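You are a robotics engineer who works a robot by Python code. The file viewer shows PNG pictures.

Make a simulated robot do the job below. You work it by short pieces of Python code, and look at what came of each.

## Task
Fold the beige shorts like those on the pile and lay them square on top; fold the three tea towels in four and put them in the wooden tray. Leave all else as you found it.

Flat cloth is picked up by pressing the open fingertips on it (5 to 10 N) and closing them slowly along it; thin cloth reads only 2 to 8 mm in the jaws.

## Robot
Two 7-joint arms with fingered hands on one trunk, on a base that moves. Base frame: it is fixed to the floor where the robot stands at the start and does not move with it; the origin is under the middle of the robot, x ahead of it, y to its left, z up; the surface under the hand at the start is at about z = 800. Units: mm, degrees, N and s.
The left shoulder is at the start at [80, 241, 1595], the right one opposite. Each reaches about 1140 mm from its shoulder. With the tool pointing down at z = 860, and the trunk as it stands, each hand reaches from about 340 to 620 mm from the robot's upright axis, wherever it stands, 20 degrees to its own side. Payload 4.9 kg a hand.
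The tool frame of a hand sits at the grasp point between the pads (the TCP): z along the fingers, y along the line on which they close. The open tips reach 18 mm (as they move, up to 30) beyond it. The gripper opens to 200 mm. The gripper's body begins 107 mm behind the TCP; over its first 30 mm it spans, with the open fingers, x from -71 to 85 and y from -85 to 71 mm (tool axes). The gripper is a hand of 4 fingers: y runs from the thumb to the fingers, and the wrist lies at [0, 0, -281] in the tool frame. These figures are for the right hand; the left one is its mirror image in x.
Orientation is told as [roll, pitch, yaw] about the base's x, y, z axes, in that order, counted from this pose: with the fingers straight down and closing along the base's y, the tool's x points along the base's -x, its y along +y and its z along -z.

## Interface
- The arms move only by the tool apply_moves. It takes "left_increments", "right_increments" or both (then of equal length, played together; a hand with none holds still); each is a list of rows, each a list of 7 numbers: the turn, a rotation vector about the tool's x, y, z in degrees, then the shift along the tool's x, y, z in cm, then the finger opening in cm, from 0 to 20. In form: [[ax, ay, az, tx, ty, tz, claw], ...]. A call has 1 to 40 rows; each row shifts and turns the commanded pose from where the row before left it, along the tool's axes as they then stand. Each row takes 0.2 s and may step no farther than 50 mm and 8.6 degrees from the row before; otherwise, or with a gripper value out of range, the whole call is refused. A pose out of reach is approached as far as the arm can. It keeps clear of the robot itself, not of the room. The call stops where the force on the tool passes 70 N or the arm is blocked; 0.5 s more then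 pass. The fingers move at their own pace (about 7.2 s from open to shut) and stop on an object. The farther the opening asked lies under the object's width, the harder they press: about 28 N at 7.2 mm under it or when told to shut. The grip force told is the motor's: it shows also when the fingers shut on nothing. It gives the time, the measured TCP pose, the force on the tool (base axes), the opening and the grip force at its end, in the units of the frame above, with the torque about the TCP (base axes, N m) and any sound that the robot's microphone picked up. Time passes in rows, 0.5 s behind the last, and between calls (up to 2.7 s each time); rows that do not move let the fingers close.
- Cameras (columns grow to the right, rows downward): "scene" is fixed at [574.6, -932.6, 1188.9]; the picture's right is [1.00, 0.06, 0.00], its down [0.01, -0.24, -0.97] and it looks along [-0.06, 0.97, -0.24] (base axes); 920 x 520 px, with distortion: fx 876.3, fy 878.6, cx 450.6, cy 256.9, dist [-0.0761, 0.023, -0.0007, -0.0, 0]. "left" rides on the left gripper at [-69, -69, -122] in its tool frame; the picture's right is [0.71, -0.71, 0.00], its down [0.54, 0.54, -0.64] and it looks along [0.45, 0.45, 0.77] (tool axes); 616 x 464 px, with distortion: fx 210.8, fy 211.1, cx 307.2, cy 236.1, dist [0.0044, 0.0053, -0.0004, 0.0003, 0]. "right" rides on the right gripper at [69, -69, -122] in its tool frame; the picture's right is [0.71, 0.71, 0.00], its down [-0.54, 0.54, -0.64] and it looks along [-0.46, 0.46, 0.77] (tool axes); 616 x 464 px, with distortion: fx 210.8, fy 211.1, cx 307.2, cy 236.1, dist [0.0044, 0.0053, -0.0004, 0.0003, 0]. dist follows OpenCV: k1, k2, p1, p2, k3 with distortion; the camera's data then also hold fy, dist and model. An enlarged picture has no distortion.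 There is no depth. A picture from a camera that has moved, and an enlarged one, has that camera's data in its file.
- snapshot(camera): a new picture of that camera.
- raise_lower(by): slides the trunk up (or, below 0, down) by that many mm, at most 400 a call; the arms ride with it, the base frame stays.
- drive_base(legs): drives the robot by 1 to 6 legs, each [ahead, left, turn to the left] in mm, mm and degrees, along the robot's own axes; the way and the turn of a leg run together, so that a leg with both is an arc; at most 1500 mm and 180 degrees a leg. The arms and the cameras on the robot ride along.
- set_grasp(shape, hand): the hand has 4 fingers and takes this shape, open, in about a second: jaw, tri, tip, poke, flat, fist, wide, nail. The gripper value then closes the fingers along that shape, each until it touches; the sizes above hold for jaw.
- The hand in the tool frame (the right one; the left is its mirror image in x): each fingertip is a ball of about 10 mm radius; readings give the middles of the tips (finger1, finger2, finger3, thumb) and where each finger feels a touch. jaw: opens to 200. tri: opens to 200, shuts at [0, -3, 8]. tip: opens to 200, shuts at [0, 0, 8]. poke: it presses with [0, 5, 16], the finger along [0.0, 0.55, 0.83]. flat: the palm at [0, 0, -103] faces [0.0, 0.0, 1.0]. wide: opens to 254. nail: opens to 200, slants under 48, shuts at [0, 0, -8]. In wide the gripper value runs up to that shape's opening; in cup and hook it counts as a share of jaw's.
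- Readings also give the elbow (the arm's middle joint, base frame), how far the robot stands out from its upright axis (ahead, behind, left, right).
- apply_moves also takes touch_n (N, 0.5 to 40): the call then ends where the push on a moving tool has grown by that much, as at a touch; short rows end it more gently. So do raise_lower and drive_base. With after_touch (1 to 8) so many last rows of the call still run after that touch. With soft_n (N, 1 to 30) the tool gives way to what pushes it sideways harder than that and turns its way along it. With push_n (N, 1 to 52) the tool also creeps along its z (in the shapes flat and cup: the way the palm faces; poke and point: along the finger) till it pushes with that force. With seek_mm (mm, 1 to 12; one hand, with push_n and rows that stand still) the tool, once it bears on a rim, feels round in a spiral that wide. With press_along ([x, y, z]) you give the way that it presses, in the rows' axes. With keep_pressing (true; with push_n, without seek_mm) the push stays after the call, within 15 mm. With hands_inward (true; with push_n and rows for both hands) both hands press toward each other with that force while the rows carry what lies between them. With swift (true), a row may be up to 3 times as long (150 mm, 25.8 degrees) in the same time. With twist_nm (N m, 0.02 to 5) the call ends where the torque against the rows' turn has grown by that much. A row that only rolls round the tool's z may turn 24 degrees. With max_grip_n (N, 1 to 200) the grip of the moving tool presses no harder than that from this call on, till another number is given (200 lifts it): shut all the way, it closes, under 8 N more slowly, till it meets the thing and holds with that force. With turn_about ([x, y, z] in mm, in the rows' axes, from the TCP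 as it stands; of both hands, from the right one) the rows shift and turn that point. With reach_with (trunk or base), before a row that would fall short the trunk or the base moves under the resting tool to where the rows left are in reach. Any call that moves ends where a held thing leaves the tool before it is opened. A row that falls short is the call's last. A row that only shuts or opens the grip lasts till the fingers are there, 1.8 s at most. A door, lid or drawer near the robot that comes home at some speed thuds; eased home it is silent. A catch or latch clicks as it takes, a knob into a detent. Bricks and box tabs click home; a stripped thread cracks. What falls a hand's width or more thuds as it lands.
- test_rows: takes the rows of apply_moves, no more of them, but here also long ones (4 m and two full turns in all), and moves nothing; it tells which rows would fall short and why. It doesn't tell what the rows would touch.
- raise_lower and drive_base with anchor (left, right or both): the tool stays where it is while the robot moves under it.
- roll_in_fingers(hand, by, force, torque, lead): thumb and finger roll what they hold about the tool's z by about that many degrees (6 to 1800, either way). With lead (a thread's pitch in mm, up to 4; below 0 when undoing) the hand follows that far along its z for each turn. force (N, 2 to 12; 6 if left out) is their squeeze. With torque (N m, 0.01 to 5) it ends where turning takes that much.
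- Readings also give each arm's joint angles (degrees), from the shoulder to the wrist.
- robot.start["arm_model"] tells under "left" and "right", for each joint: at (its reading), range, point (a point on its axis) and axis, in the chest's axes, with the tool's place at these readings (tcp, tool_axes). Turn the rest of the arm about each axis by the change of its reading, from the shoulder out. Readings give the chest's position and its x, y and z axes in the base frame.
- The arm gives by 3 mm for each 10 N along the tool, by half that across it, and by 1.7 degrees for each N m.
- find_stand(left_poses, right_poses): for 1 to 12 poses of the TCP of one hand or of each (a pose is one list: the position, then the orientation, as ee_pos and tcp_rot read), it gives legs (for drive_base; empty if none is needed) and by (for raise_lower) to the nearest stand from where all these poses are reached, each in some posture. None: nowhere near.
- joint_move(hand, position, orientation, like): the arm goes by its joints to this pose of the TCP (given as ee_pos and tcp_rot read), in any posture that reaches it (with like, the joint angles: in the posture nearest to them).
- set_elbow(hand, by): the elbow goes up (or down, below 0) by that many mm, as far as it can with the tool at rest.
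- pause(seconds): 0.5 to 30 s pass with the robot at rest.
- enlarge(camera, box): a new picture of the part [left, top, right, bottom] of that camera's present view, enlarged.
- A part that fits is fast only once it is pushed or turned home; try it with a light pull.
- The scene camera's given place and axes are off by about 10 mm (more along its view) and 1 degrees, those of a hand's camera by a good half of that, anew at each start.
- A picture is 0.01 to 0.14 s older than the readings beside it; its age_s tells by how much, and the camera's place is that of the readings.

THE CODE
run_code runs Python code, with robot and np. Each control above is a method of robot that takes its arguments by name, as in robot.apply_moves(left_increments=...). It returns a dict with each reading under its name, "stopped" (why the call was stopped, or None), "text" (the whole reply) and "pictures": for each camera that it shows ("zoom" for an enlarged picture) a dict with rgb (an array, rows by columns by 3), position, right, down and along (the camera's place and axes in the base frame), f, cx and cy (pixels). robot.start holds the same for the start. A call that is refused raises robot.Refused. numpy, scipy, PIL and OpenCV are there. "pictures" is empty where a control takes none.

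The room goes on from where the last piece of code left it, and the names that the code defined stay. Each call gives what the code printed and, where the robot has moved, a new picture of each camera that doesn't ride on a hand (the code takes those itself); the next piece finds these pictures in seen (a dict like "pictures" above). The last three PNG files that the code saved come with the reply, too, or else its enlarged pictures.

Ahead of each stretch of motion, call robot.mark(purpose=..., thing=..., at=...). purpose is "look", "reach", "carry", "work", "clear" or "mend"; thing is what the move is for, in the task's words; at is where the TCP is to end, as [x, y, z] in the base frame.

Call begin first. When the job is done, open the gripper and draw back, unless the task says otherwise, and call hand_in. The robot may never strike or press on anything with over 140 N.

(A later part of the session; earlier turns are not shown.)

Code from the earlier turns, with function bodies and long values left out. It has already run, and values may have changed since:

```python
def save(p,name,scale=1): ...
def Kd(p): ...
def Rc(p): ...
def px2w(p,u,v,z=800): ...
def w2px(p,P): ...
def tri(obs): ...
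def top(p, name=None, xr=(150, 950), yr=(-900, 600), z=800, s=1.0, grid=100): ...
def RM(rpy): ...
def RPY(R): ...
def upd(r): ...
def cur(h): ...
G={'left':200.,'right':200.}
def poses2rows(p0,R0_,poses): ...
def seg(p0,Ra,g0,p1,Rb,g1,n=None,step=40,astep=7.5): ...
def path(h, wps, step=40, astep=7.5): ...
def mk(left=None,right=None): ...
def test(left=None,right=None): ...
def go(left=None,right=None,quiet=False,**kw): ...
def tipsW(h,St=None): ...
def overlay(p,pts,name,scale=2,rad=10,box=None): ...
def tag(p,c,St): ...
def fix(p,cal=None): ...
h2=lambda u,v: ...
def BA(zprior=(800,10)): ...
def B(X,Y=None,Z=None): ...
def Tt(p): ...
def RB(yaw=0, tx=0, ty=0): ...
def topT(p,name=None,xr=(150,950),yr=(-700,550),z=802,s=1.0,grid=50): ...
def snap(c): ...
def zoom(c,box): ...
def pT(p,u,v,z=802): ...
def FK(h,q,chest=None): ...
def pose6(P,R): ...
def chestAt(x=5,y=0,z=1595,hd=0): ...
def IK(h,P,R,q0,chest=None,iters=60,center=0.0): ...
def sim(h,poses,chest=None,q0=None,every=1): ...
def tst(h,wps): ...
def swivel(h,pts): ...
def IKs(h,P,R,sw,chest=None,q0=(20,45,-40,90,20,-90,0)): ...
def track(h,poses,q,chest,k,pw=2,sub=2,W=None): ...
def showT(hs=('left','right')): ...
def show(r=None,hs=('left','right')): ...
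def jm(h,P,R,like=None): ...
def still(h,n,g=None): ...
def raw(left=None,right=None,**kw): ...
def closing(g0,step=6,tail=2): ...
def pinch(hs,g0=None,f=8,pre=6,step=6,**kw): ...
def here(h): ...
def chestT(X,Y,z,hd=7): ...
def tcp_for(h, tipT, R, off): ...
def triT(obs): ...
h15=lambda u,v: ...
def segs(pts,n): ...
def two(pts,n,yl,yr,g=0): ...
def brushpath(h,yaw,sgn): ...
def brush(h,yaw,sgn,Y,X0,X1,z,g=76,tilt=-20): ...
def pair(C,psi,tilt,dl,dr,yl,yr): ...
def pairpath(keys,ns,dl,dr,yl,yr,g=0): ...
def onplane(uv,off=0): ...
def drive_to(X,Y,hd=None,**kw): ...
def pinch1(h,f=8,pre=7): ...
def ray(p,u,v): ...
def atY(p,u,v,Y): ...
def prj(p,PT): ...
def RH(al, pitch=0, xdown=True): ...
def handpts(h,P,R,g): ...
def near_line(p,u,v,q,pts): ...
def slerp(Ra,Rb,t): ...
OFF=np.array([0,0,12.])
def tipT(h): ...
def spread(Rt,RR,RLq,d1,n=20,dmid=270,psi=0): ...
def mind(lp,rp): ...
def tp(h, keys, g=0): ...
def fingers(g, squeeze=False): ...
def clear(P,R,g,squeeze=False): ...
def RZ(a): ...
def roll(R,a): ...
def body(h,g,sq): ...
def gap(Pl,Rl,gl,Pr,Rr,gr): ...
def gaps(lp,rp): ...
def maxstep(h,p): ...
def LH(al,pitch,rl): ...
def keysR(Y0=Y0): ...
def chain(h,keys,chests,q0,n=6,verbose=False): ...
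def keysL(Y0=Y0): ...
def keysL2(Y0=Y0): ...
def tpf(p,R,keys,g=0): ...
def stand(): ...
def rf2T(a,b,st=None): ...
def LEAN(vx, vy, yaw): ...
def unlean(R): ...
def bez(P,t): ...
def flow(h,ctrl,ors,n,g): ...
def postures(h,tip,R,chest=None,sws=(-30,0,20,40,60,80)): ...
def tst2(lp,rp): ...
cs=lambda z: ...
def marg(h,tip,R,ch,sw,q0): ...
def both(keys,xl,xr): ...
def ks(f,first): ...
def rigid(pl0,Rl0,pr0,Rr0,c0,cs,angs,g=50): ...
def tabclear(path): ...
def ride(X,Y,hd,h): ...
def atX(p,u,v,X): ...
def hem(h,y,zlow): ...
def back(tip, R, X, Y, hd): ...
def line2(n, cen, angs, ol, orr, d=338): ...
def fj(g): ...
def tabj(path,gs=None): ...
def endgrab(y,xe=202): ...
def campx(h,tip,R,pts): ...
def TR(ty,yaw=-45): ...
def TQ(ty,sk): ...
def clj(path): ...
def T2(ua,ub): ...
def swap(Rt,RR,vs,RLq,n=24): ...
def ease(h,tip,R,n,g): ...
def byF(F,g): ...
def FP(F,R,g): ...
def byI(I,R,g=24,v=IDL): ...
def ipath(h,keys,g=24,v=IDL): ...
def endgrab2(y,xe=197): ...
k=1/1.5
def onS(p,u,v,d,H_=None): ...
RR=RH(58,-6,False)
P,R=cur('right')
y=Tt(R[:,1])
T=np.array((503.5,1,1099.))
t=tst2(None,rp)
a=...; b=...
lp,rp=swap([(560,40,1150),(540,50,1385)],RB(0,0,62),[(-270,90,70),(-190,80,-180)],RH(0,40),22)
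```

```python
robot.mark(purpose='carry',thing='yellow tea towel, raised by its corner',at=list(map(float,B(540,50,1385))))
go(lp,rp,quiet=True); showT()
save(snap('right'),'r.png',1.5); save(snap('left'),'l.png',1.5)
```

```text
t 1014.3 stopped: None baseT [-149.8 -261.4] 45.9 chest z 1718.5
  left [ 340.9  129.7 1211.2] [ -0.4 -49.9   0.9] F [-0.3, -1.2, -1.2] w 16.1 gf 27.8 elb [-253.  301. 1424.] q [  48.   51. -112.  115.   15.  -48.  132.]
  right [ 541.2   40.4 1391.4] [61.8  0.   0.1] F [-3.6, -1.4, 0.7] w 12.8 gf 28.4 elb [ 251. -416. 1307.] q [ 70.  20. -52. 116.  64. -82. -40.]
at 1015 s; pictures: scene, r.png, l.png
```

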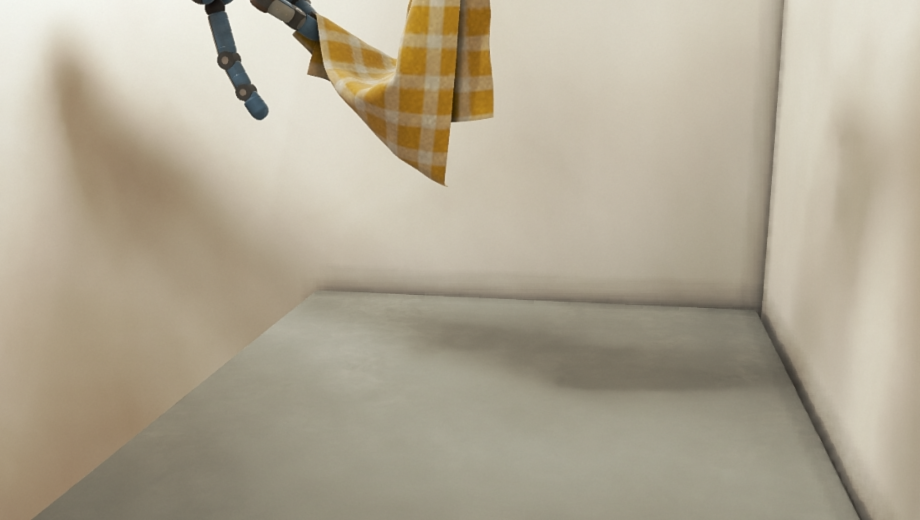

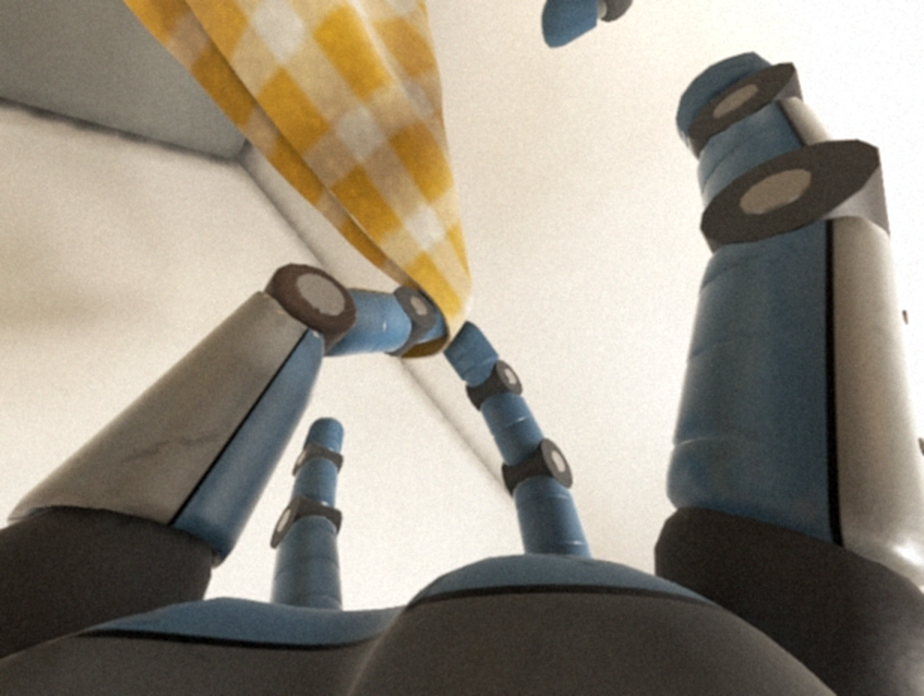

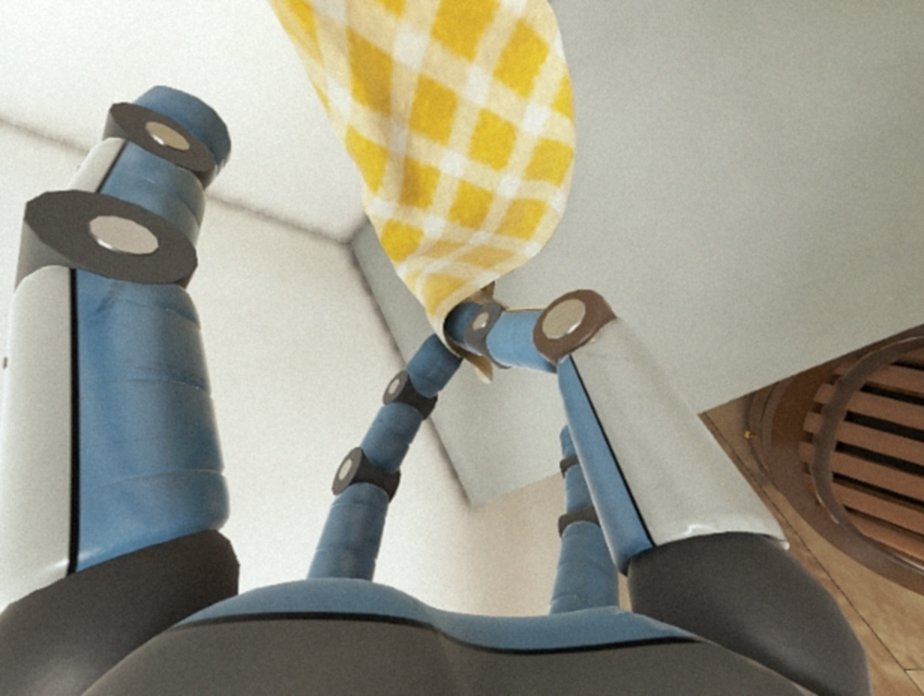

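```python
robot.mark(purpose='reach',thing='second corner of the yellow tea towel',at=list(map(float,B(330,140,1050))))
raw(left=still('left',5,42)); G['left']=42
lp=ease('left',(330,140,1050),RH(-10,3),10,42)
t=tst2(lp,None);print(t,maxstep('left',lp))
if t==['every row is in reach']:
    go(lp,None,quiet=True); upd(robot.pause(seconds=3)); showT()
    save(snap('left'),'l.png',1.5)
```

```text
t 1016.5 stopped: None baseT [-149.8 -261.4] 45.9 chest z 1718.6
  left [ 339.6  129.7 1211.3] [ -0.3 -50.2   0.5] F [-0.8, -2.2, -1.3] w 42.8 gf 0.1 elb [-255.  301. 1424.] q [  48.   51. -113.  115.   15.  -48.  132.]
['every row is in reach'] (25, np.float64(5.9))
t 1022.1 stopped: None baseT [-149.8 -261.4] 45.9 chest z 1719.8
  left [ 318.6  141.6 1049.9] [  0.8 -87.  -11. ] F [1.1, -3.0, -1.0] w 42.8 gf 0.1 elb [-295.  128. 1303.] q [  65.   24. -115.   68.  -10.   32.  120.]
  right [ 540.5   40.5 1390.8] [62.   0.1  0.1] F [-3.9, -1.7, 1.0] w 12.8 gf 28.1 elb [ 249. -415. 1308.] q [ 71.  20. -52. 116.  65. -81. -40.]
at 1022 s; pictures: scene, l.png
```

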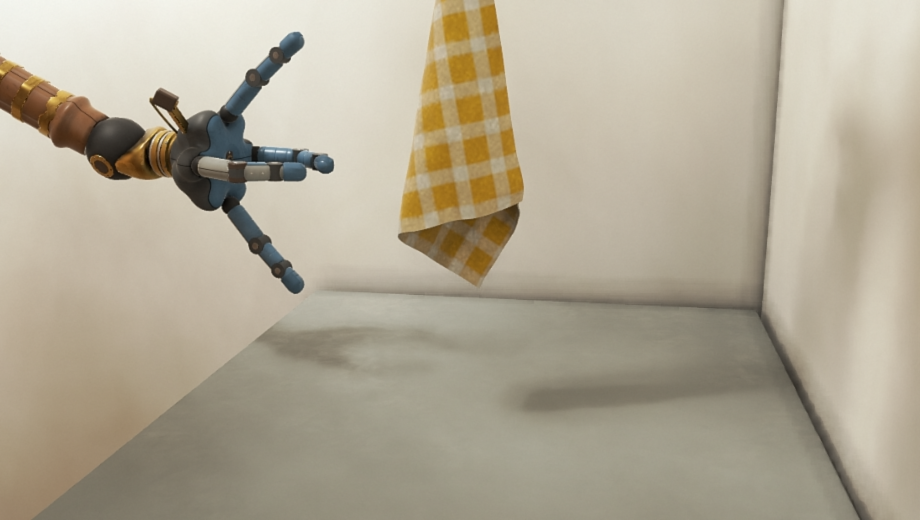

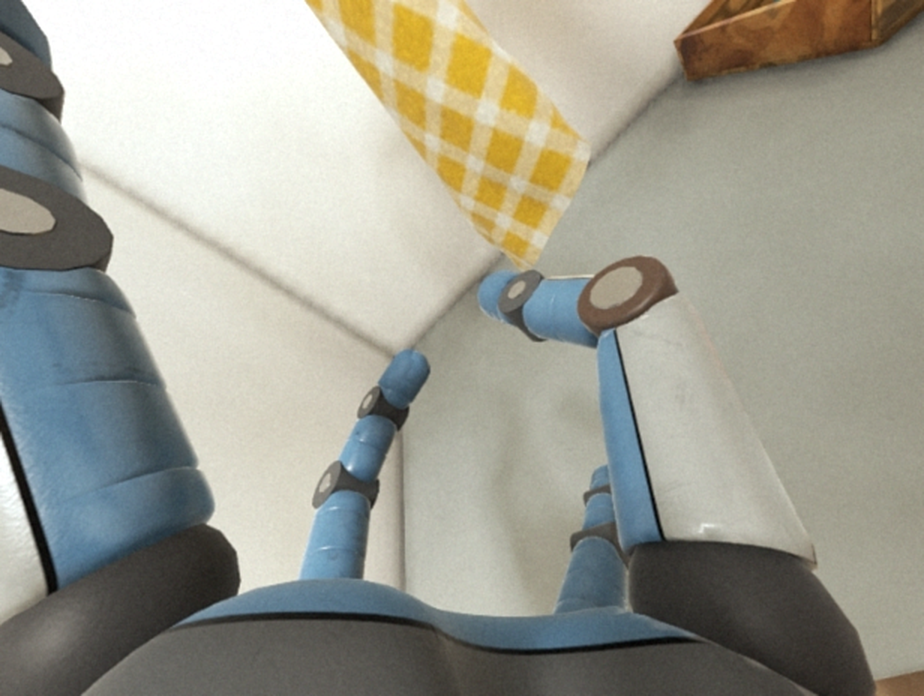

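```python
a=zoom('left',[200,0,460,200]); b=zoom('scene',[330,100,600,300]); c=snap('right')
save(a,'a.png',1.5);save(b,'b.png');save(c,'c.png',1.5); H=tipT('right')
```

```text
at 1024 s; pictures: a.png, b.png, c.png
```

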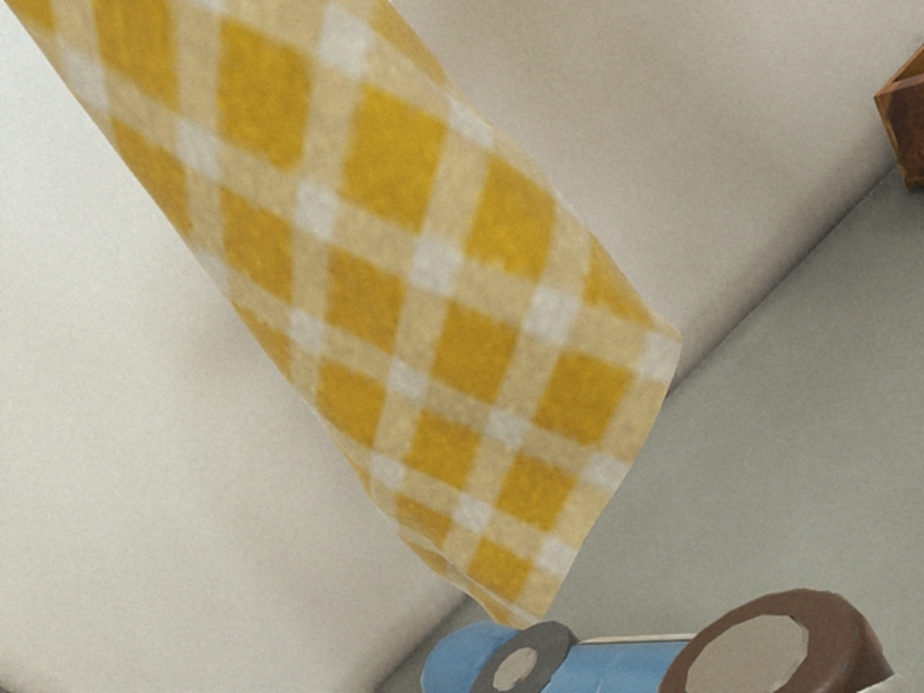

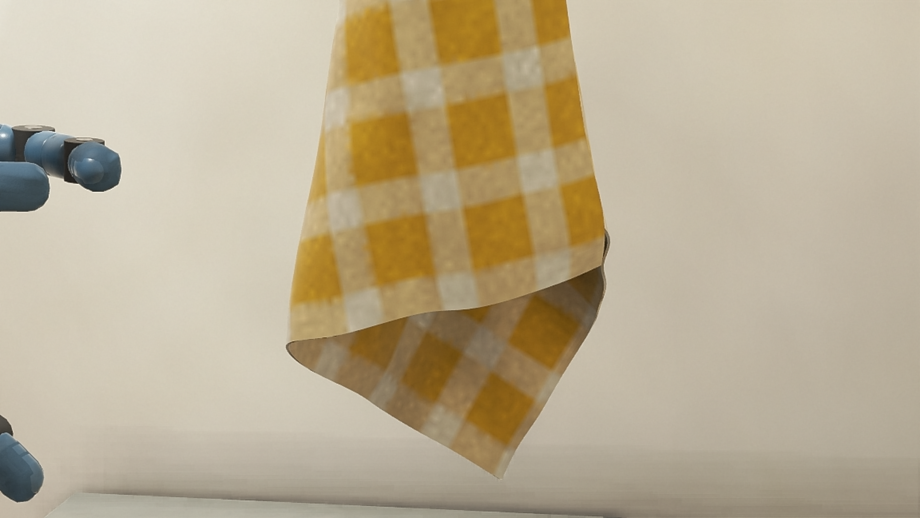

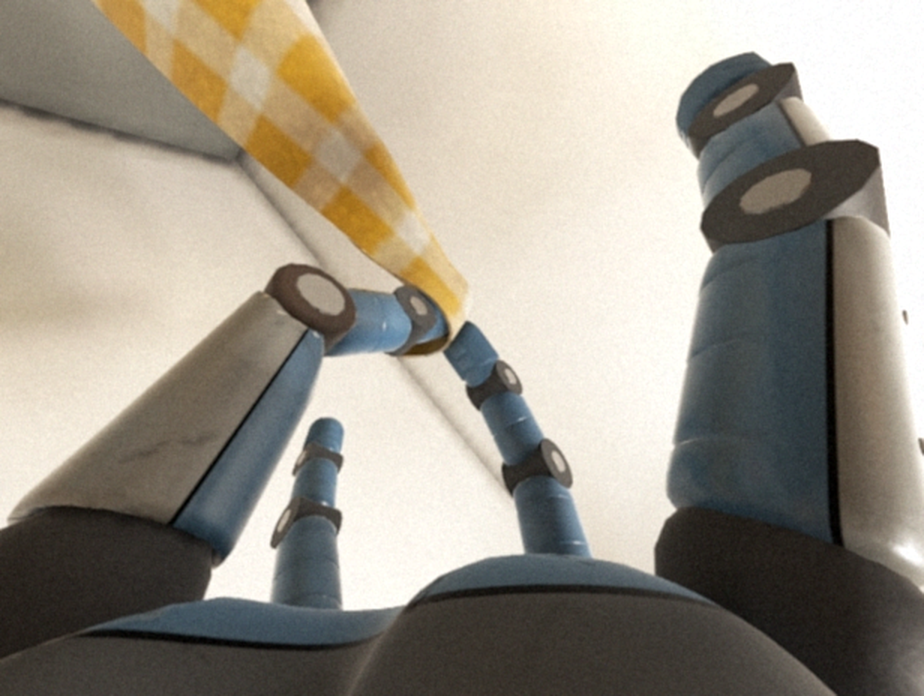

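```python
for yaw,lean in[(-80,25),(-90,30),(-100,30),(-90,45)]:
    RR=RZ(yaw)@RB(0,0,lean)
    rp=ease('right',(505,85,1415),RR,22,0)
    lp=ease('left',(300,0,1075),RH(35,3),22,42)
    print(yaw,lean,tst2(lp,rp),maxstep('right',rp),min(gaps(lp,rp)))
    sim('right',rp,every=50)
sim('left',lp,every=50)
```

```text
-80 25 ['every row is in reach'] (5, np.float64(6.2)) 206
right [ 540.   41. 1391.] err 0 0 q [ 70.  20. -52. 115.  64. -81. -39.] elbT [ 252. -415. 1309.]
right [ 500.   84. 1426.] err 0 0 q [  44.   67.  -78.  115.   46. -113.   91.] elbT [ 488. -316. 1551.]
-90 30 ['every row is in reach'] (5, np.float64(6.7)) 206
right [ 540.   41. 1391.] err 0 0 q [ 70.  20. -52. 115.  64. -81. -39.] elbT [ 251. -415. 1309.]
right [ 499.   85. 1425.] err 0 0 q [  42.   74.  -85.  114.   48. -113.  107.] elbT [ 502. -298. 1597.]
-100 30 ['every row is in reach'] (5, np.float64(7.4)) 206
right [ 540.   41. 1391.] err 0 0 q [ 70.  20. -52. 116.  64. -81. -39.] elbT [ 251. -415. 1309.]
right [ 499.   86. 1425.] err 0 0 q [  39.   78.  -88.  110.   54. -113.  120.] elbT [ 506. -277. 1632.]
-90 45 ['every row is in reach'] (5, np.float64(6.5)) 201
right [ 540.   41. 1391.] err 0 0 q [ 70.  20. -52. 116.  64. -81. -40.] elbT [ 251. -415. 1309.]
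right [ 497.   85. 1423.] err 0 0 q [ -11.   24.   -9.  118.  -40. -113.   40.] elbT [ 190. -187. 1327.]
left [ 318.  141. 1050.] err 0 0 q [  64.   23. -114.   68.  -10.   32.  120.] elbT [-292.  127. 1303.]
left [ 290.   -7. 1076.] err 0 0 q [  68.   10. -145.   77.   89.   65.   21.] elbT [-266.   11. 1273.]
at 1024 s; pictures: scene
```

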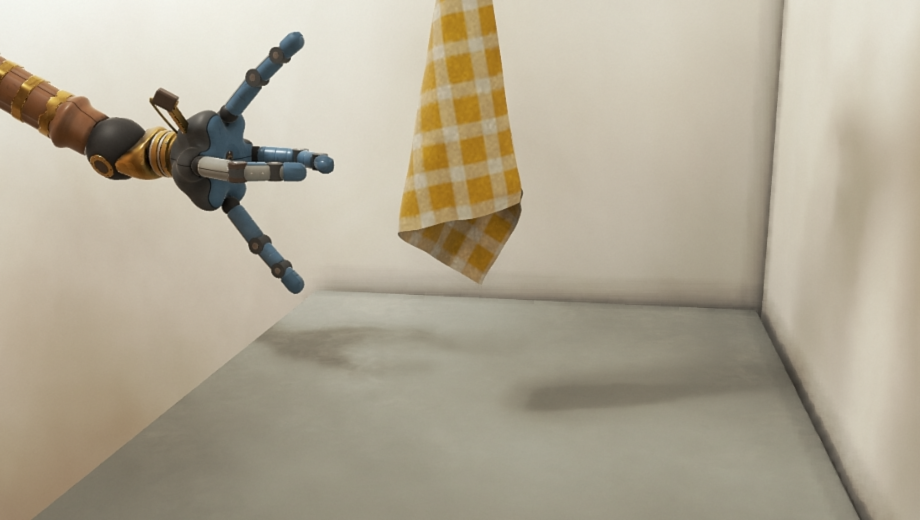

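```python
RR=RZ(-95)@RB(0,0,28)
rp=ease('right',(515,85,1415),RR,22,0)
t=tst2(None,rp);print(t,maxstep('right',rp))
if t==['every row is in reach']:
    robot.mark(purpose='carry',thing='yellow tea towel, turned to present its second corner',at=list(map(float,B(515,85,1415))))
    go(None,rp,quiet=True); upd(robot.pause(seconds=2.5)); showT()
    save(snap('left'),'l.png',1.5); save(snap('right'),'r.png',1.5)
```

```text
['every row is in reach'] (5, np.float64(7.1))
t 1032.1 stopped: None baseT [-149.8 -261.4] 45.9 chest z 1719.6
  left [ 318.6  141.8 1049.8] [  0.7 -87.1 -10.8] F [0.9, -3.0, -0.1] w 42.8 gf 0.1 elb [-296.  128. 1303.] q [  66.   24. -115.   68.  -10.   32.  120.]
  right [ 509.5   85.4 1425.6] [ 27.9  -0.2 -94.8] F [-3.1, -0.2, 0.6] w 12.6 gf 28.2 elb [ 499. -293. 1593.] q [  41.   73.  -82.  112.   50. -115.  110.]
at 1033 s; pictures: scene, l.png, r.png
```

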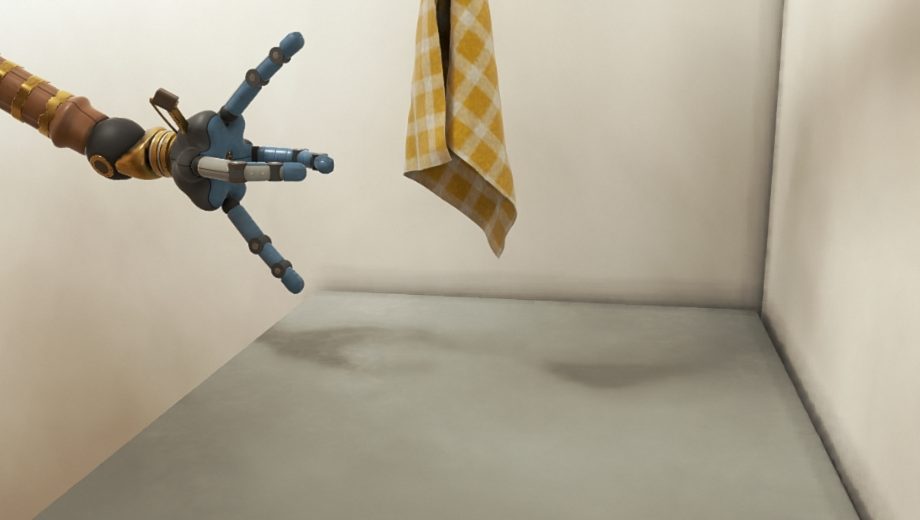

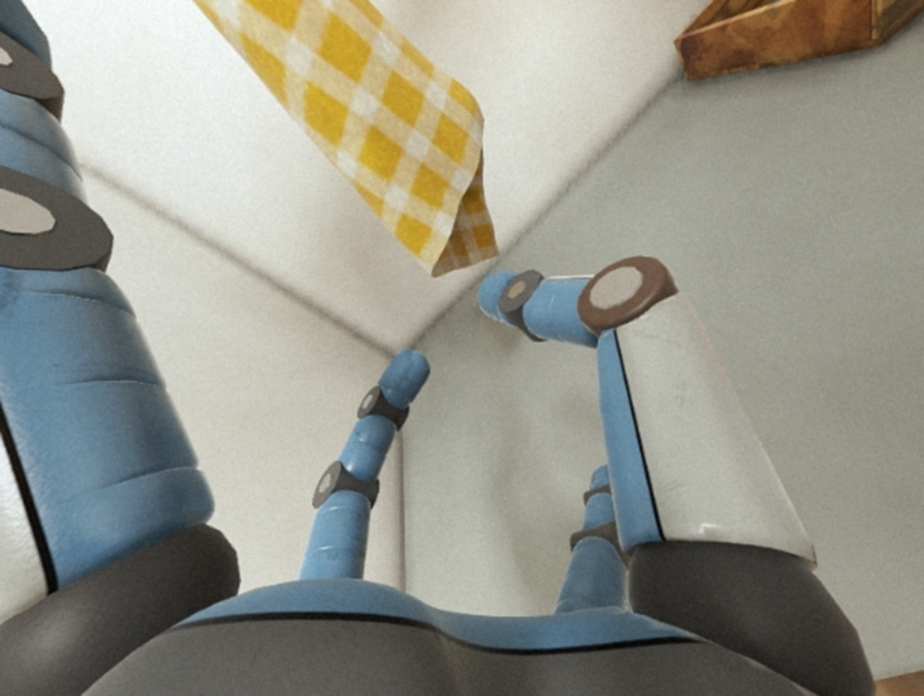

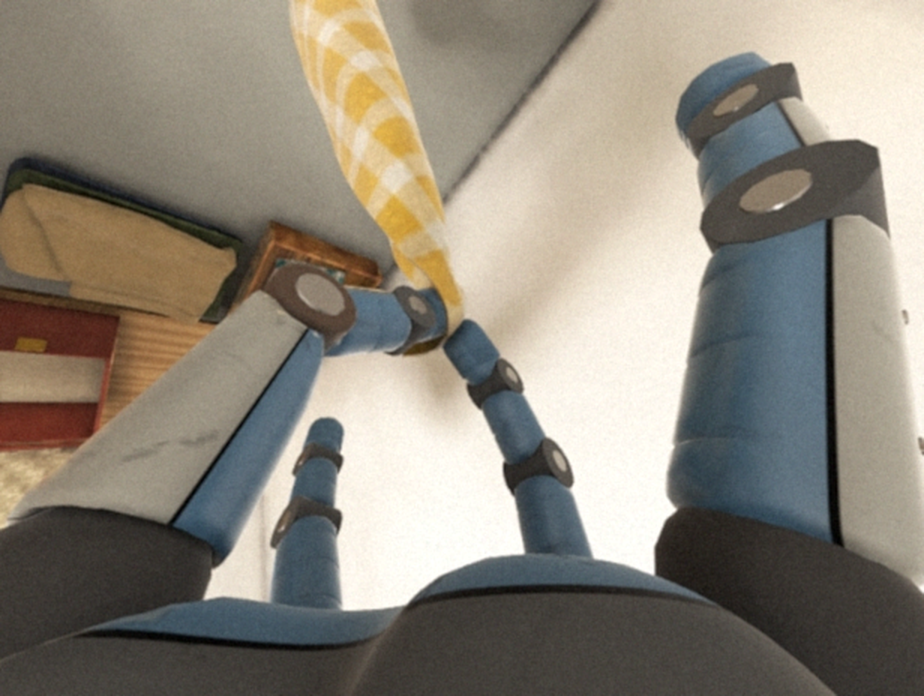

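```python
a=zoom('left',[200,20,400,200]); b=zoom('scene',[330,60,600,270])
save(a,'a.png',1.5);save(b,'b.png'); H=tipT('right');print(H)
```

```text
[ 515.1   84.9 1415. ]
at 1033 s; pictures: a.png, b.png
```

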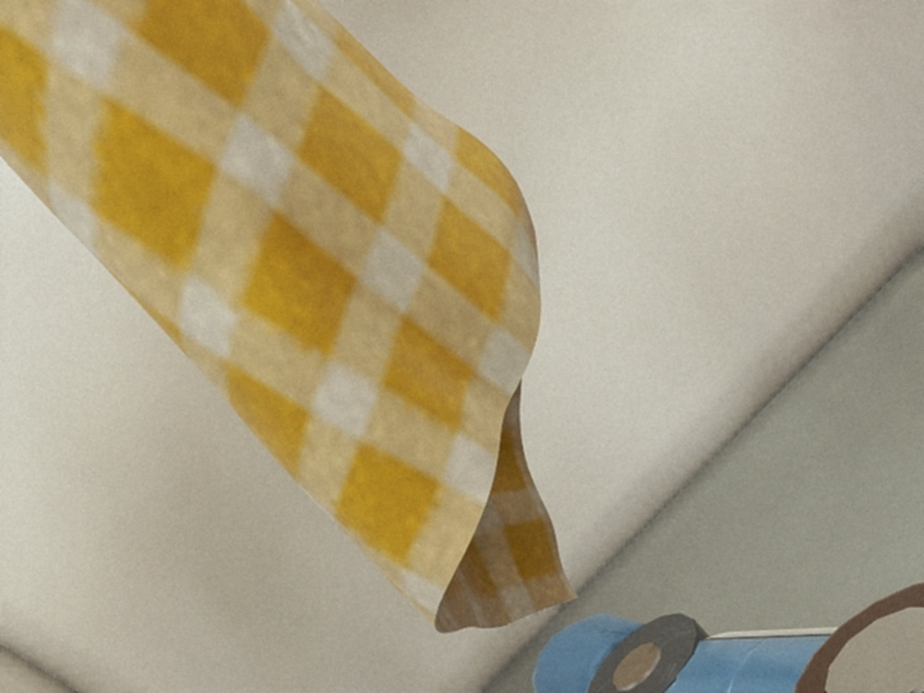

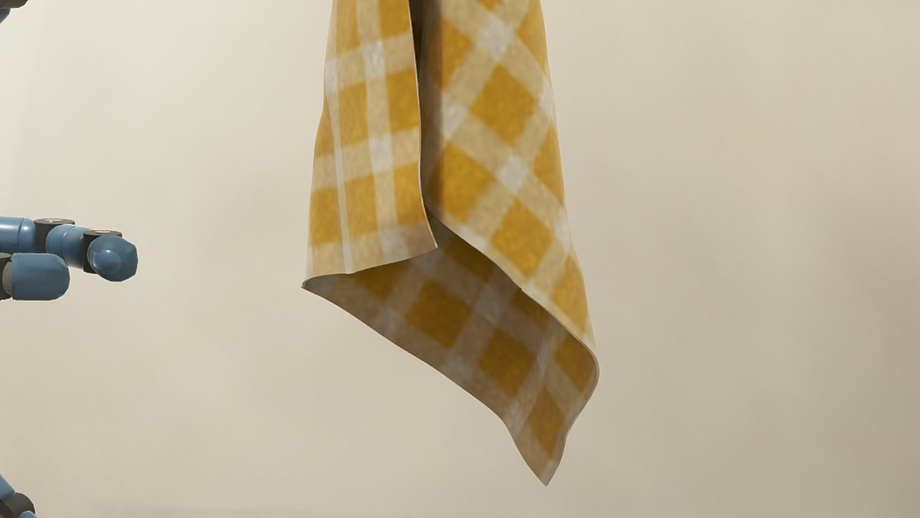

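```python
for ua,ub in [((300,30),(372,60)),((425,158),(380,150)),((520,260),(392,243)),((252,157),(331,75)),((392,268),(340,165)),((502,357),(346,255)),((437,628),(303,286)),((575,598),(547,486))]:
    T2(ua,ub)
```

```text
[ 488.   60. 1153.] [2.7 2.7] 265
[ 492.   55. 1114.] [1.1 1.1] 303
[ 498.   52. 1076.] [1.7 1.7] 341
[ 463.   90. 1144.] [2.1 2.1] 276
[ 468.   82. 1105.] [1.1 1.1] 314
[ 472.   76. 1067.] [1.1 1.1] 351
[ 435.  144. 1040.] [1.7 1.7] 388
[556. 115. 957.] [1.5 1.5] 461
at 1033 s; pictures: none, as the robot has not moved
```

```python
def yawpath(tip,y0,l0,y1,l1,n):
    p=tipT('right');out=[]
    for i in range(1,n+1):
        t=i/n;t=0.35*t+0.65*(1-np.cos(np.pi*t))/2
        R=RZ(y0+(y1-y0)*t)@RB(0,0,l0+(l1-l0)*t);out.append((B(p+(np.array(tip,float)-p)*t)-R@OFF,R,0))
    return out
for tip,y1,l1 in[((530,60,1350),75,0),((530,60,1350),65,-10),((530,60,1350),90,10),((530,60,1380),75,0)]:
    rp=yawpath(tip,-95,28,y1,l1,32)
    print(tip,y1,l1,tst2(None,rp),maxstep('right',rp)); sim('right',rp,every=16)
```

```text
(530, 60, 1350) 75 0 ['every row is in reach'] (3, np.float64(7.4))
right [ 510.   85. 1425.] err 0 0 q [  42.   73.  -83.  111.   49. -113.  108.] elbT [ 501. -297. 1593.]
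right [ 523.   69. 1391.] err 0 0 q [ 56.  78. -87. 106.  77. -84.   8.] elbT [ 514. -406. 1626.]
right [ 530.   60. 1362.] err 0 0 q [ 49.  83. -93.  97.  83. -88. -70.] elbT [ 522. -354. 1663.]
(530, 60, 1350) 65 -10 ['every row is in reach'] (3, np.float64(7.0))
right [ 510.   85. 1425.] err 0 0 q [  42.   73.  -83.  111.   50. -113.  108.] elbT [ 501. -297. 1594.]
right [ 523.   70. 1392.] err 0 0 q [ 52.  78. -85. 103.  77. -90.  13.] elbT [ 516. -379. 1627.]
right [ 528.   61. 1362.] err 0 0 q [ 46.  85. -96. 101.  76. -91. -54.] elbT [ 522. -330. 1675.]
(530, 60, 1350) 90 10 ['every row is in reach'] (3, np.float64(8.0))
right [ 510.   85. 1425.] err 0 0 q [  42.   73.  -83.  111.   49. -113.  107.] elbT [ 501. -297. 1593.]
right [ 524.   68. 1391.] err 0 0 q [ 60.  77. -88. 107.  79. -78.  -3.] elbT [ 511. -433. 1624.]
right [ 532.   60. 1362.] err 0 0 q [ 49.  81. -91.  90.  91. -89. -93.] elbT [ 520. -350. 1652.]
(530, 60, 1380) 75 0 ['every row is in reach'] (2, np.float64(7.4))
right [ 510.   85. 1425.] err 0 0 q [  42.   73.  -83.  111.   49. -113.  108.] elbT [ 502. -297. 1594.]
right [ 523.   69. 1408.] err 0 0 q [ 56.  78. -85. 106.  78. -85.   8.] elbT [ 516. -405. 1631.]
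right [ 530.   60. 1392.] err 0 0 q [ 49.  84. -90.  98.  84. -90. -70.] elbT [ 523. -355. 1674.]
at 1033 s; pictures: scene
```

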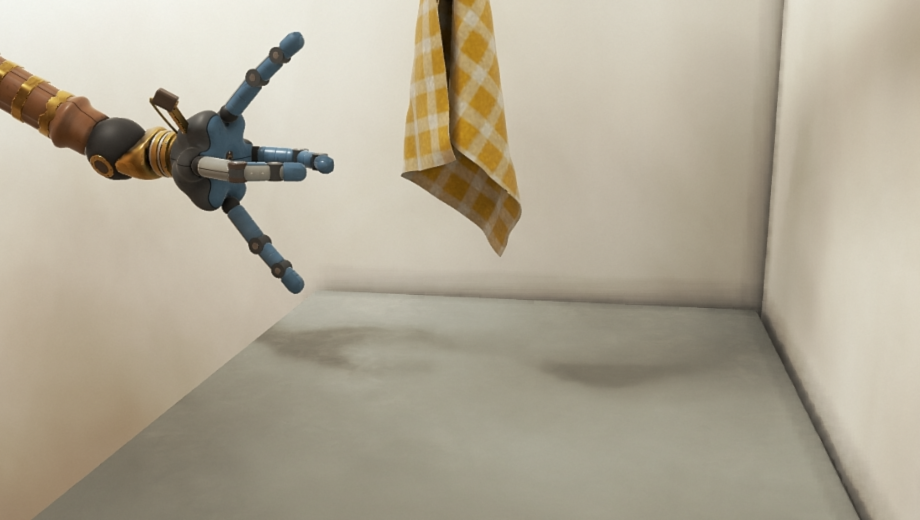

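```python
rp=yawpath((540,55,1385),-95,28,92,10,33)
t=tst2(None,rp);print(t,maxstep('right',rp))
if t==['every row is in reach']:
    robot.mark(purpose='carry',thing='yellow tea towel, turned to present its second corner',at=list(map(float,B(540,55,1385))))
    go(None,rp,quiet=True); upd(robot.pause(seconds=3)); showT()
    save(snap('left'),'l.png',1.5); save(snap('right'),'r.png',1.5)
```

```text
['every row is in reach'] (2, np.float64(7.8))
t 1043.2 stopped: None baseT [-149.8 -261.4] 45.9 chest z 1719.4
  left [ 318.9  141.4 1049.8] [  0.9 -87.  -11.1] F [0.6, -3.4, -0.3] w 42.8 gf 0.0 elb [-296.  128. 1303.] q [  66.   24. -115.   68.  -10.   32.  120.]
  right [ 542.2   54.6 1396.5] [ 9.8  0.2 91.6] F [-0.4, -1.3, 1.6] w 12.4 gf 28.0 elb [ 524. -358. 1678.] q [ 50.  85. -90.  91.  94. -91. -94.]
at 1044 s; pictures: scene, l.png, r.png
```

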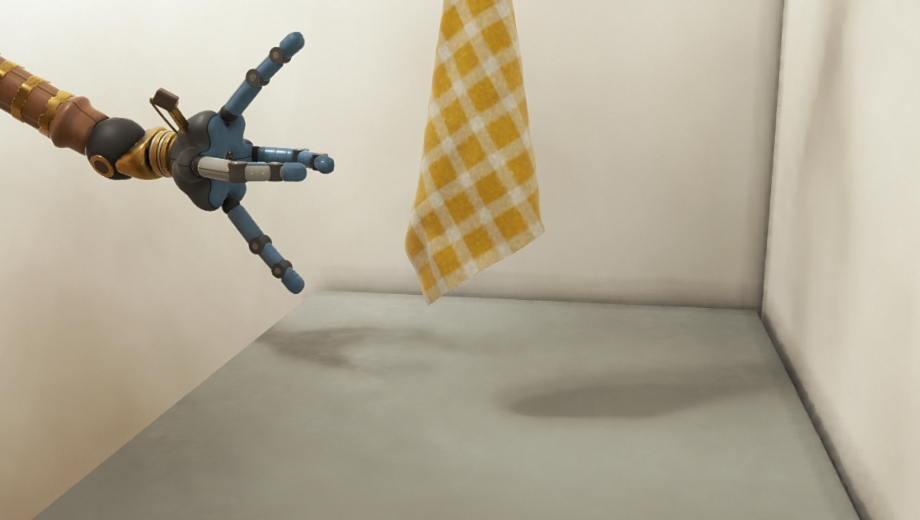

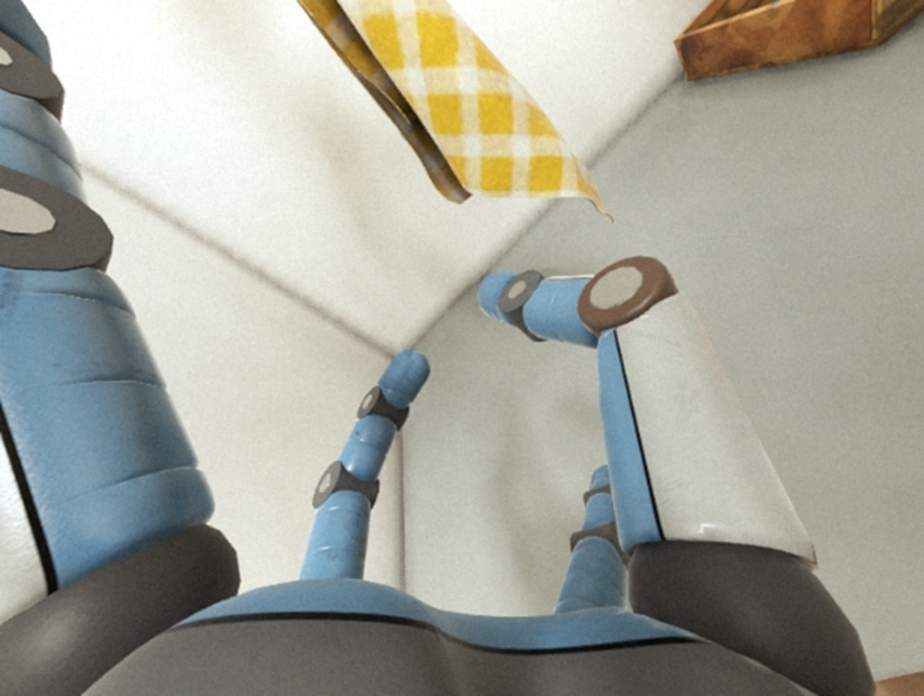

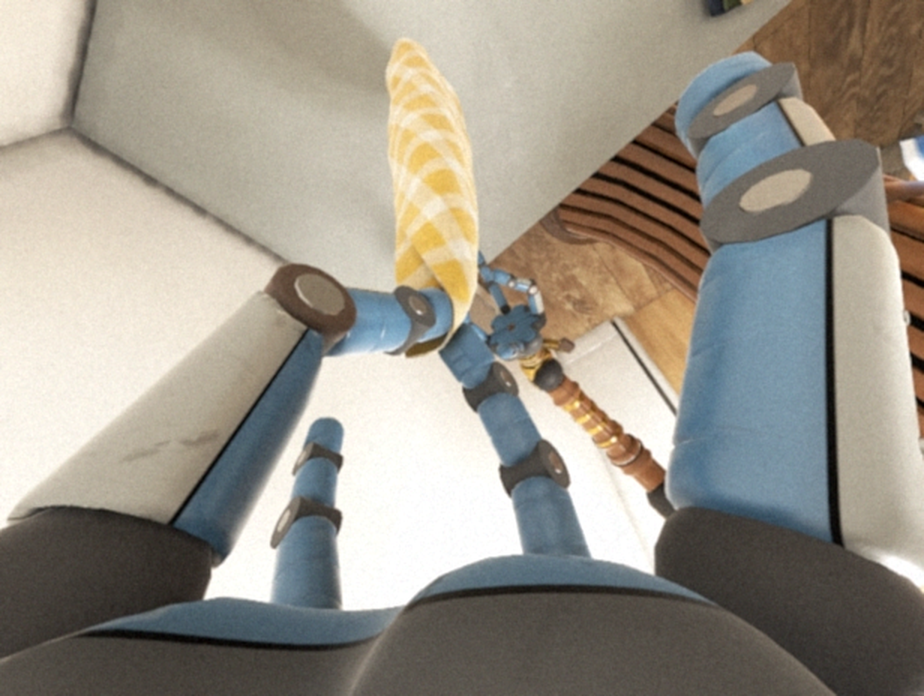

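```python
upd(robot.pause(seconds=1.5))
a=zoom('left',[220,10,420,170]); b=zoom('scene',[330,110,600,320])
save(a,'a.png',1.5);save(b,'b.png'); H=tipT('right');print(H,Tt(a['position']))
```

```text
[ 540.1   54.5 1384.7] [ 189.9   94.3 1124.3]
at 1047 s; pictures: scene, a.png, b.png
```

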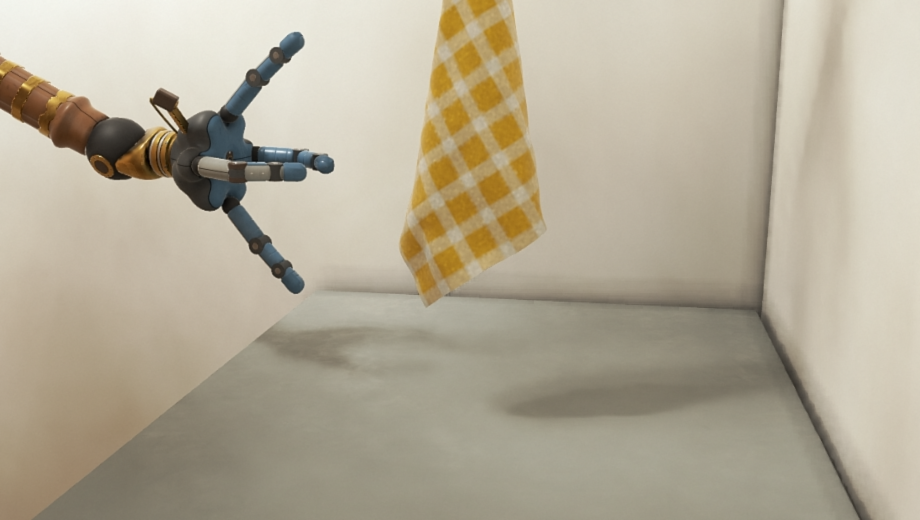

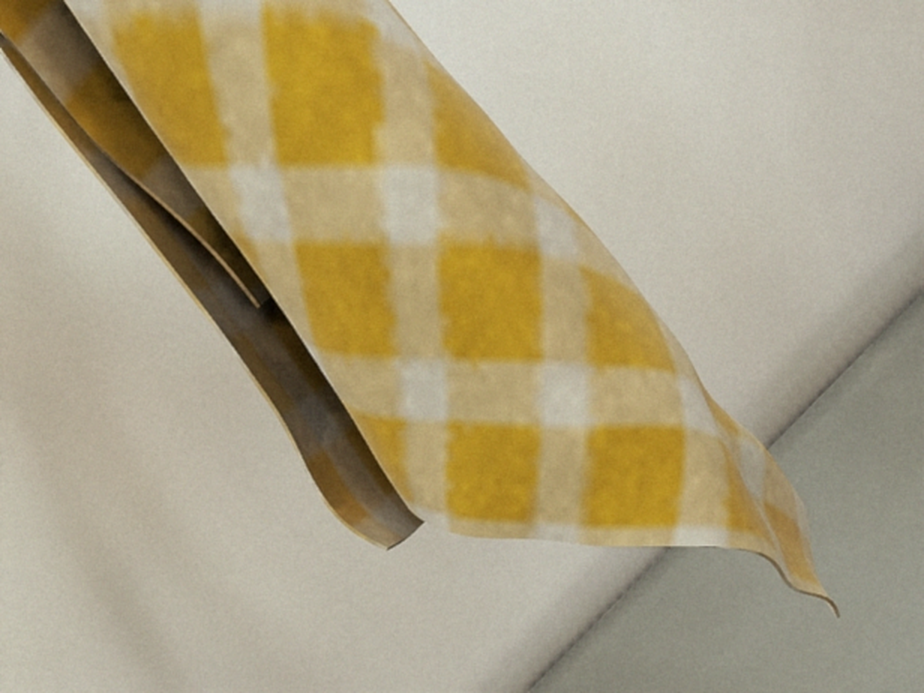

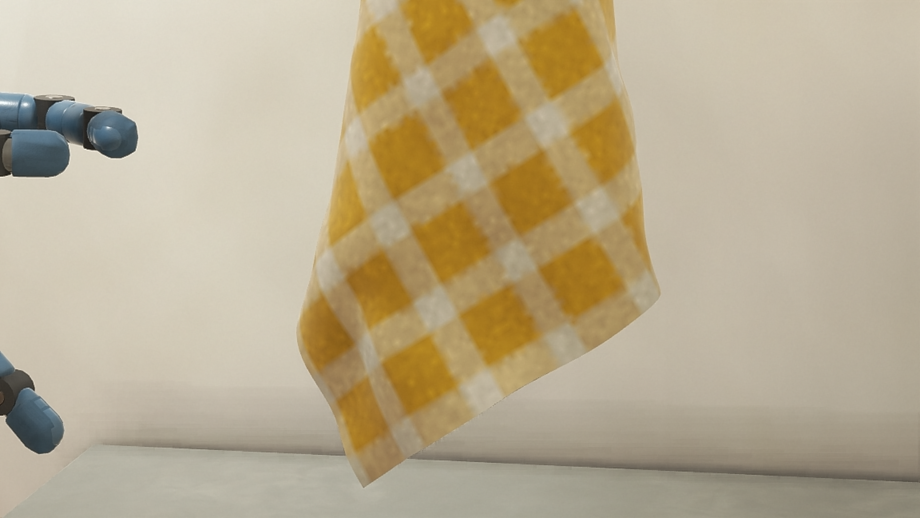

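```python
D=T2((838,615),(363,487)); print(D-H,np.degrees(np.arctan2(*(D-H)[1::-1])),np.degrees(np.arctan2(30,41)))
for X in (490,510,530,550):
    print(X,[atX(a,u*k,v*k,X).round() for u,v in[(388,548),(310,470),(424,521),(258,305),(150,240)]], )
for Y in (30,50,70): print('F',atY(b,660,293,Y),np.linalg.norm(atY(b,660,293,Y)-H).round())
for ua,ub in[((553,225),(352,135)),((695,400),(328,268)),((750,470),(365,358))]: T2(ua,ub)
```

```text
[492.  10. 925.] [0.2 0.2] 464
[ -48.1  -44.5 -459.7] -137.26507410917125 36.1932073055647
490 [array([ 490.,  100., 1052.]), array([ 490.,  101., 1083.]), array([ 490.,   87., 1050.]), array([ 490.,   82., 1117.]), array([ 490.,   90., 1144.])]
510 [array([ 510.,  100., 1048.]), array([ 510.,  101., 1081.]), array([ 510.,   87., 1045.]), array([ 510.,   81., 1117.]), array([ 510.,   90., 1146.])]
530 [array([ 530.,  101., 1043.]), array([ 530.,  102., 1078.]), array([ 530.,   86., 1041.]), array([ 530.,   80., 1117.]), array([ 530.,   90., 1147.])]
550 [array([ 550.,  101., 1039.]), array([ 550.,  102., 1076.]), array([ 550.,   86., 1036.]), array([ 550.,   79., 1117.]), array([ 550.,   89., 1149.])]
F [ 613.   30. 1008.] 384.0
F [ 612.   50. 1003.] 388.0
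F [610.  70. 999.] 392.0
[ 488.   15. 1073.] [1. 1.] 318
[ 478.   14. 1018.] [0.5 0.5] 374
[495.   7. 983.] [1.4 1.4] 407
at 1047 s; pictures: none, as the robot has not moved
```

```python
def THP(Tp,R,g): return np.array(Tp,float)+Tt(R[:,1])*(g/2+10)+Tt(R[:,2])*4
for az in(-42,-35):
  for dd in[(0,0,0),(-40,-30,40),(-60,-50,50)]:
    RL=RH(az,3);dd=np.array(dd)
    lp=tp('left',[(THP(np.array((470,108,1064))+dd,RL,34),RL,8,34),(THP(np.array((548,84,1066))+dd,RL,34),RL,4,34)])
    print(az,dd,tst2(lp,None)); sim('left',lp[7:],every=50)
```

```text
-42 [0 0 0] ['left hand would fall short: row 7, 8, 9, 10, 11, 12 (row 7: the arm is stretched; short by 21.0 mm and 4.0 degrees; the last pose is in reach with the trunk moved by -150.0 mm; with reach_with the robot looks for a place from which the rows are in reach)']
left [ 482.  133. 1064.] err 37 3 q [ -8.  45. -83.   8.  -1.  71. 134.] elbT [   8.  127. 1406.]
left [ 560.  109. 1066.] err 69 5 q [-14.  47. -77.   8.  -2.  64. 134.] elbT [  36.  104. 1421.]
-42 [-40 -30  40] ['left hand would fall short: row 10, 11, 12 (row 10: the arm is stretched; short by 3.0 mm and 0.0 degrees; the last pose is in reach with the trunk moved by -150.0 mm; with reach_with the robot looks for a place from which the rows are in reach)']
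left [ 442.  103. 1104.] err 0 0 q [  9.  44. -93.  32.  -5.  61. 136.] elbT [ -61.  192. 1394.]
left [ 520.   79. 1106.] err 19 1 q [-14.  47. -81.   8.   0.  67. 136.] elbT [  32.  106. 1419.]
-42 [-60 -50  50] ['every row is in reach']
left [ 422.   83. 1114.] err 0 0 q [ 19.  43. -98.  47.  -8.  53. 137.] elbT [-107.  217. 1386.]
left [ 500.   59. 1116.] err 0 0 q [ -6.  46. -86.  20.  -0.  62. 136.] elbT [   2.  139. 1408.]
-35 [0 0 0] ['left hand would fall short: row 7, 8, 9, 10, 11, 12 (row 7: the arm is stretched; short by 4.0 mm and 1.0 degrees; the last pose is in reach with the trunk moved by -200.0 mm; with reach_with the robot looks for a place from which the rows are in reach)']
left [ 479.  135. 1064.] err 19 1 q [ -8.  43. -80.   9.   1.  66. 131.] elbT [   0.  123. 1398.]
left [ 557.  111. 1066.] err 50 4 q [-14.  45. -74.   9.   0.  60. 132.] elbT [  29.  101. 1413.]
-35 [-40 -30  40] ['every row is in reach']
left [ 439.  105. 1104.] err 0 0 q [ 19.  40. -94.  46.  -7.  49. 134.] elbT [-111.  205. 1376.]
left [ 517.   81. 1106.] err 0 0 q [ -9.  45. -81.  16.   2.  59. 133.] elbT [   9.  122. 1405.]
-35 [-60 -50  50] ['every row is in reach']
left [ 419.   85. 1114.] err 0 0 q [  27.   39. -100.   56.   -9.   43.  135.] elbT [-148.  217. 1369.]
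left [ 497.   61. 1116.] err 0 0 q [  7.  41. -88.  40.  -3.  47. 133.] elbT [ -58.  175. 1384.]
at 1048 s; pictures: scene
```

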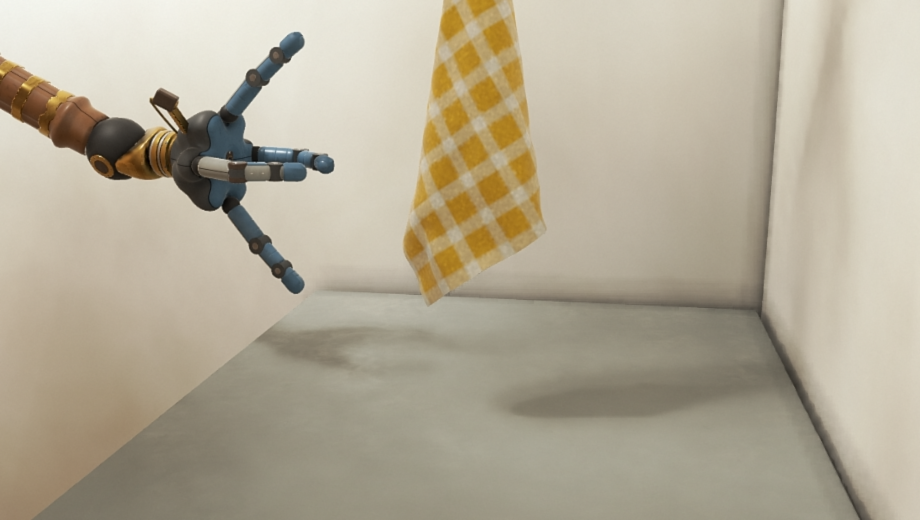

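```python
RL=RH(-40,3)
rp=yawpath((470,0,1430),92,10,105,10,18)
lp=ease('left',THP((378,46,1108),RL,34),RL,18,34)
t=tst2(lp,rp);print(t,min(gaps(lp,rp)))
sim('left',lp[-1:]+tp('left',[(THP((472,30,1110),RL,34),RL,1,34)]))
if t==['every row is in reach']:
    robot.mark(purpose='reach',thing='second corner of the yellow tea towel',at=list(map(float,B(472,40,1110))))
    go(lp,rp,quiet=True); upd(robot.pause(seconds=2.5)); showT()
    a=zoom('left',[200,60,440,280]); save(a,'a.png',1.5); save(snap('right'),'r.png',1.5); H=tipT('right')
```

```text
['every row is in reach'] 177
left [ 389.   72. 1108.] err 0 0 q [  29.   40. -104.   56.  -10.   48.  136.] elbT [-156.  225. 1373.]
left [ 483.   56. 1110.] err 0 0 q [  4.  43. -89.  34.  -3.  54. 135.] elbT [ -42.  170. 1392.]
t 1054.0 stopped: None baseT [-149.8 -261.4] 45.9 chest z 1719.9
  left [ 389.7   71.9 1108.5] [ -2.5 -87.1 -37.4] F [0.2, -2.2, -2.0] w 35.1 gf 0.1 elb [-163.  226. 1373.] q [  30.   40. -104.   58.  -10.   47.  136.]
  right [ 472.1    0.1 1441.7] [ 10.1  -0.2 105. ] F [-0.9, -1.5, -0.7] w 12.4 gf 28.0 elb [ 523. -406. 1699.] q [ 56.  87. -87. 107.  98. -94. -97.]
at 1054 s; pictures: scene, a.png, r.png
```

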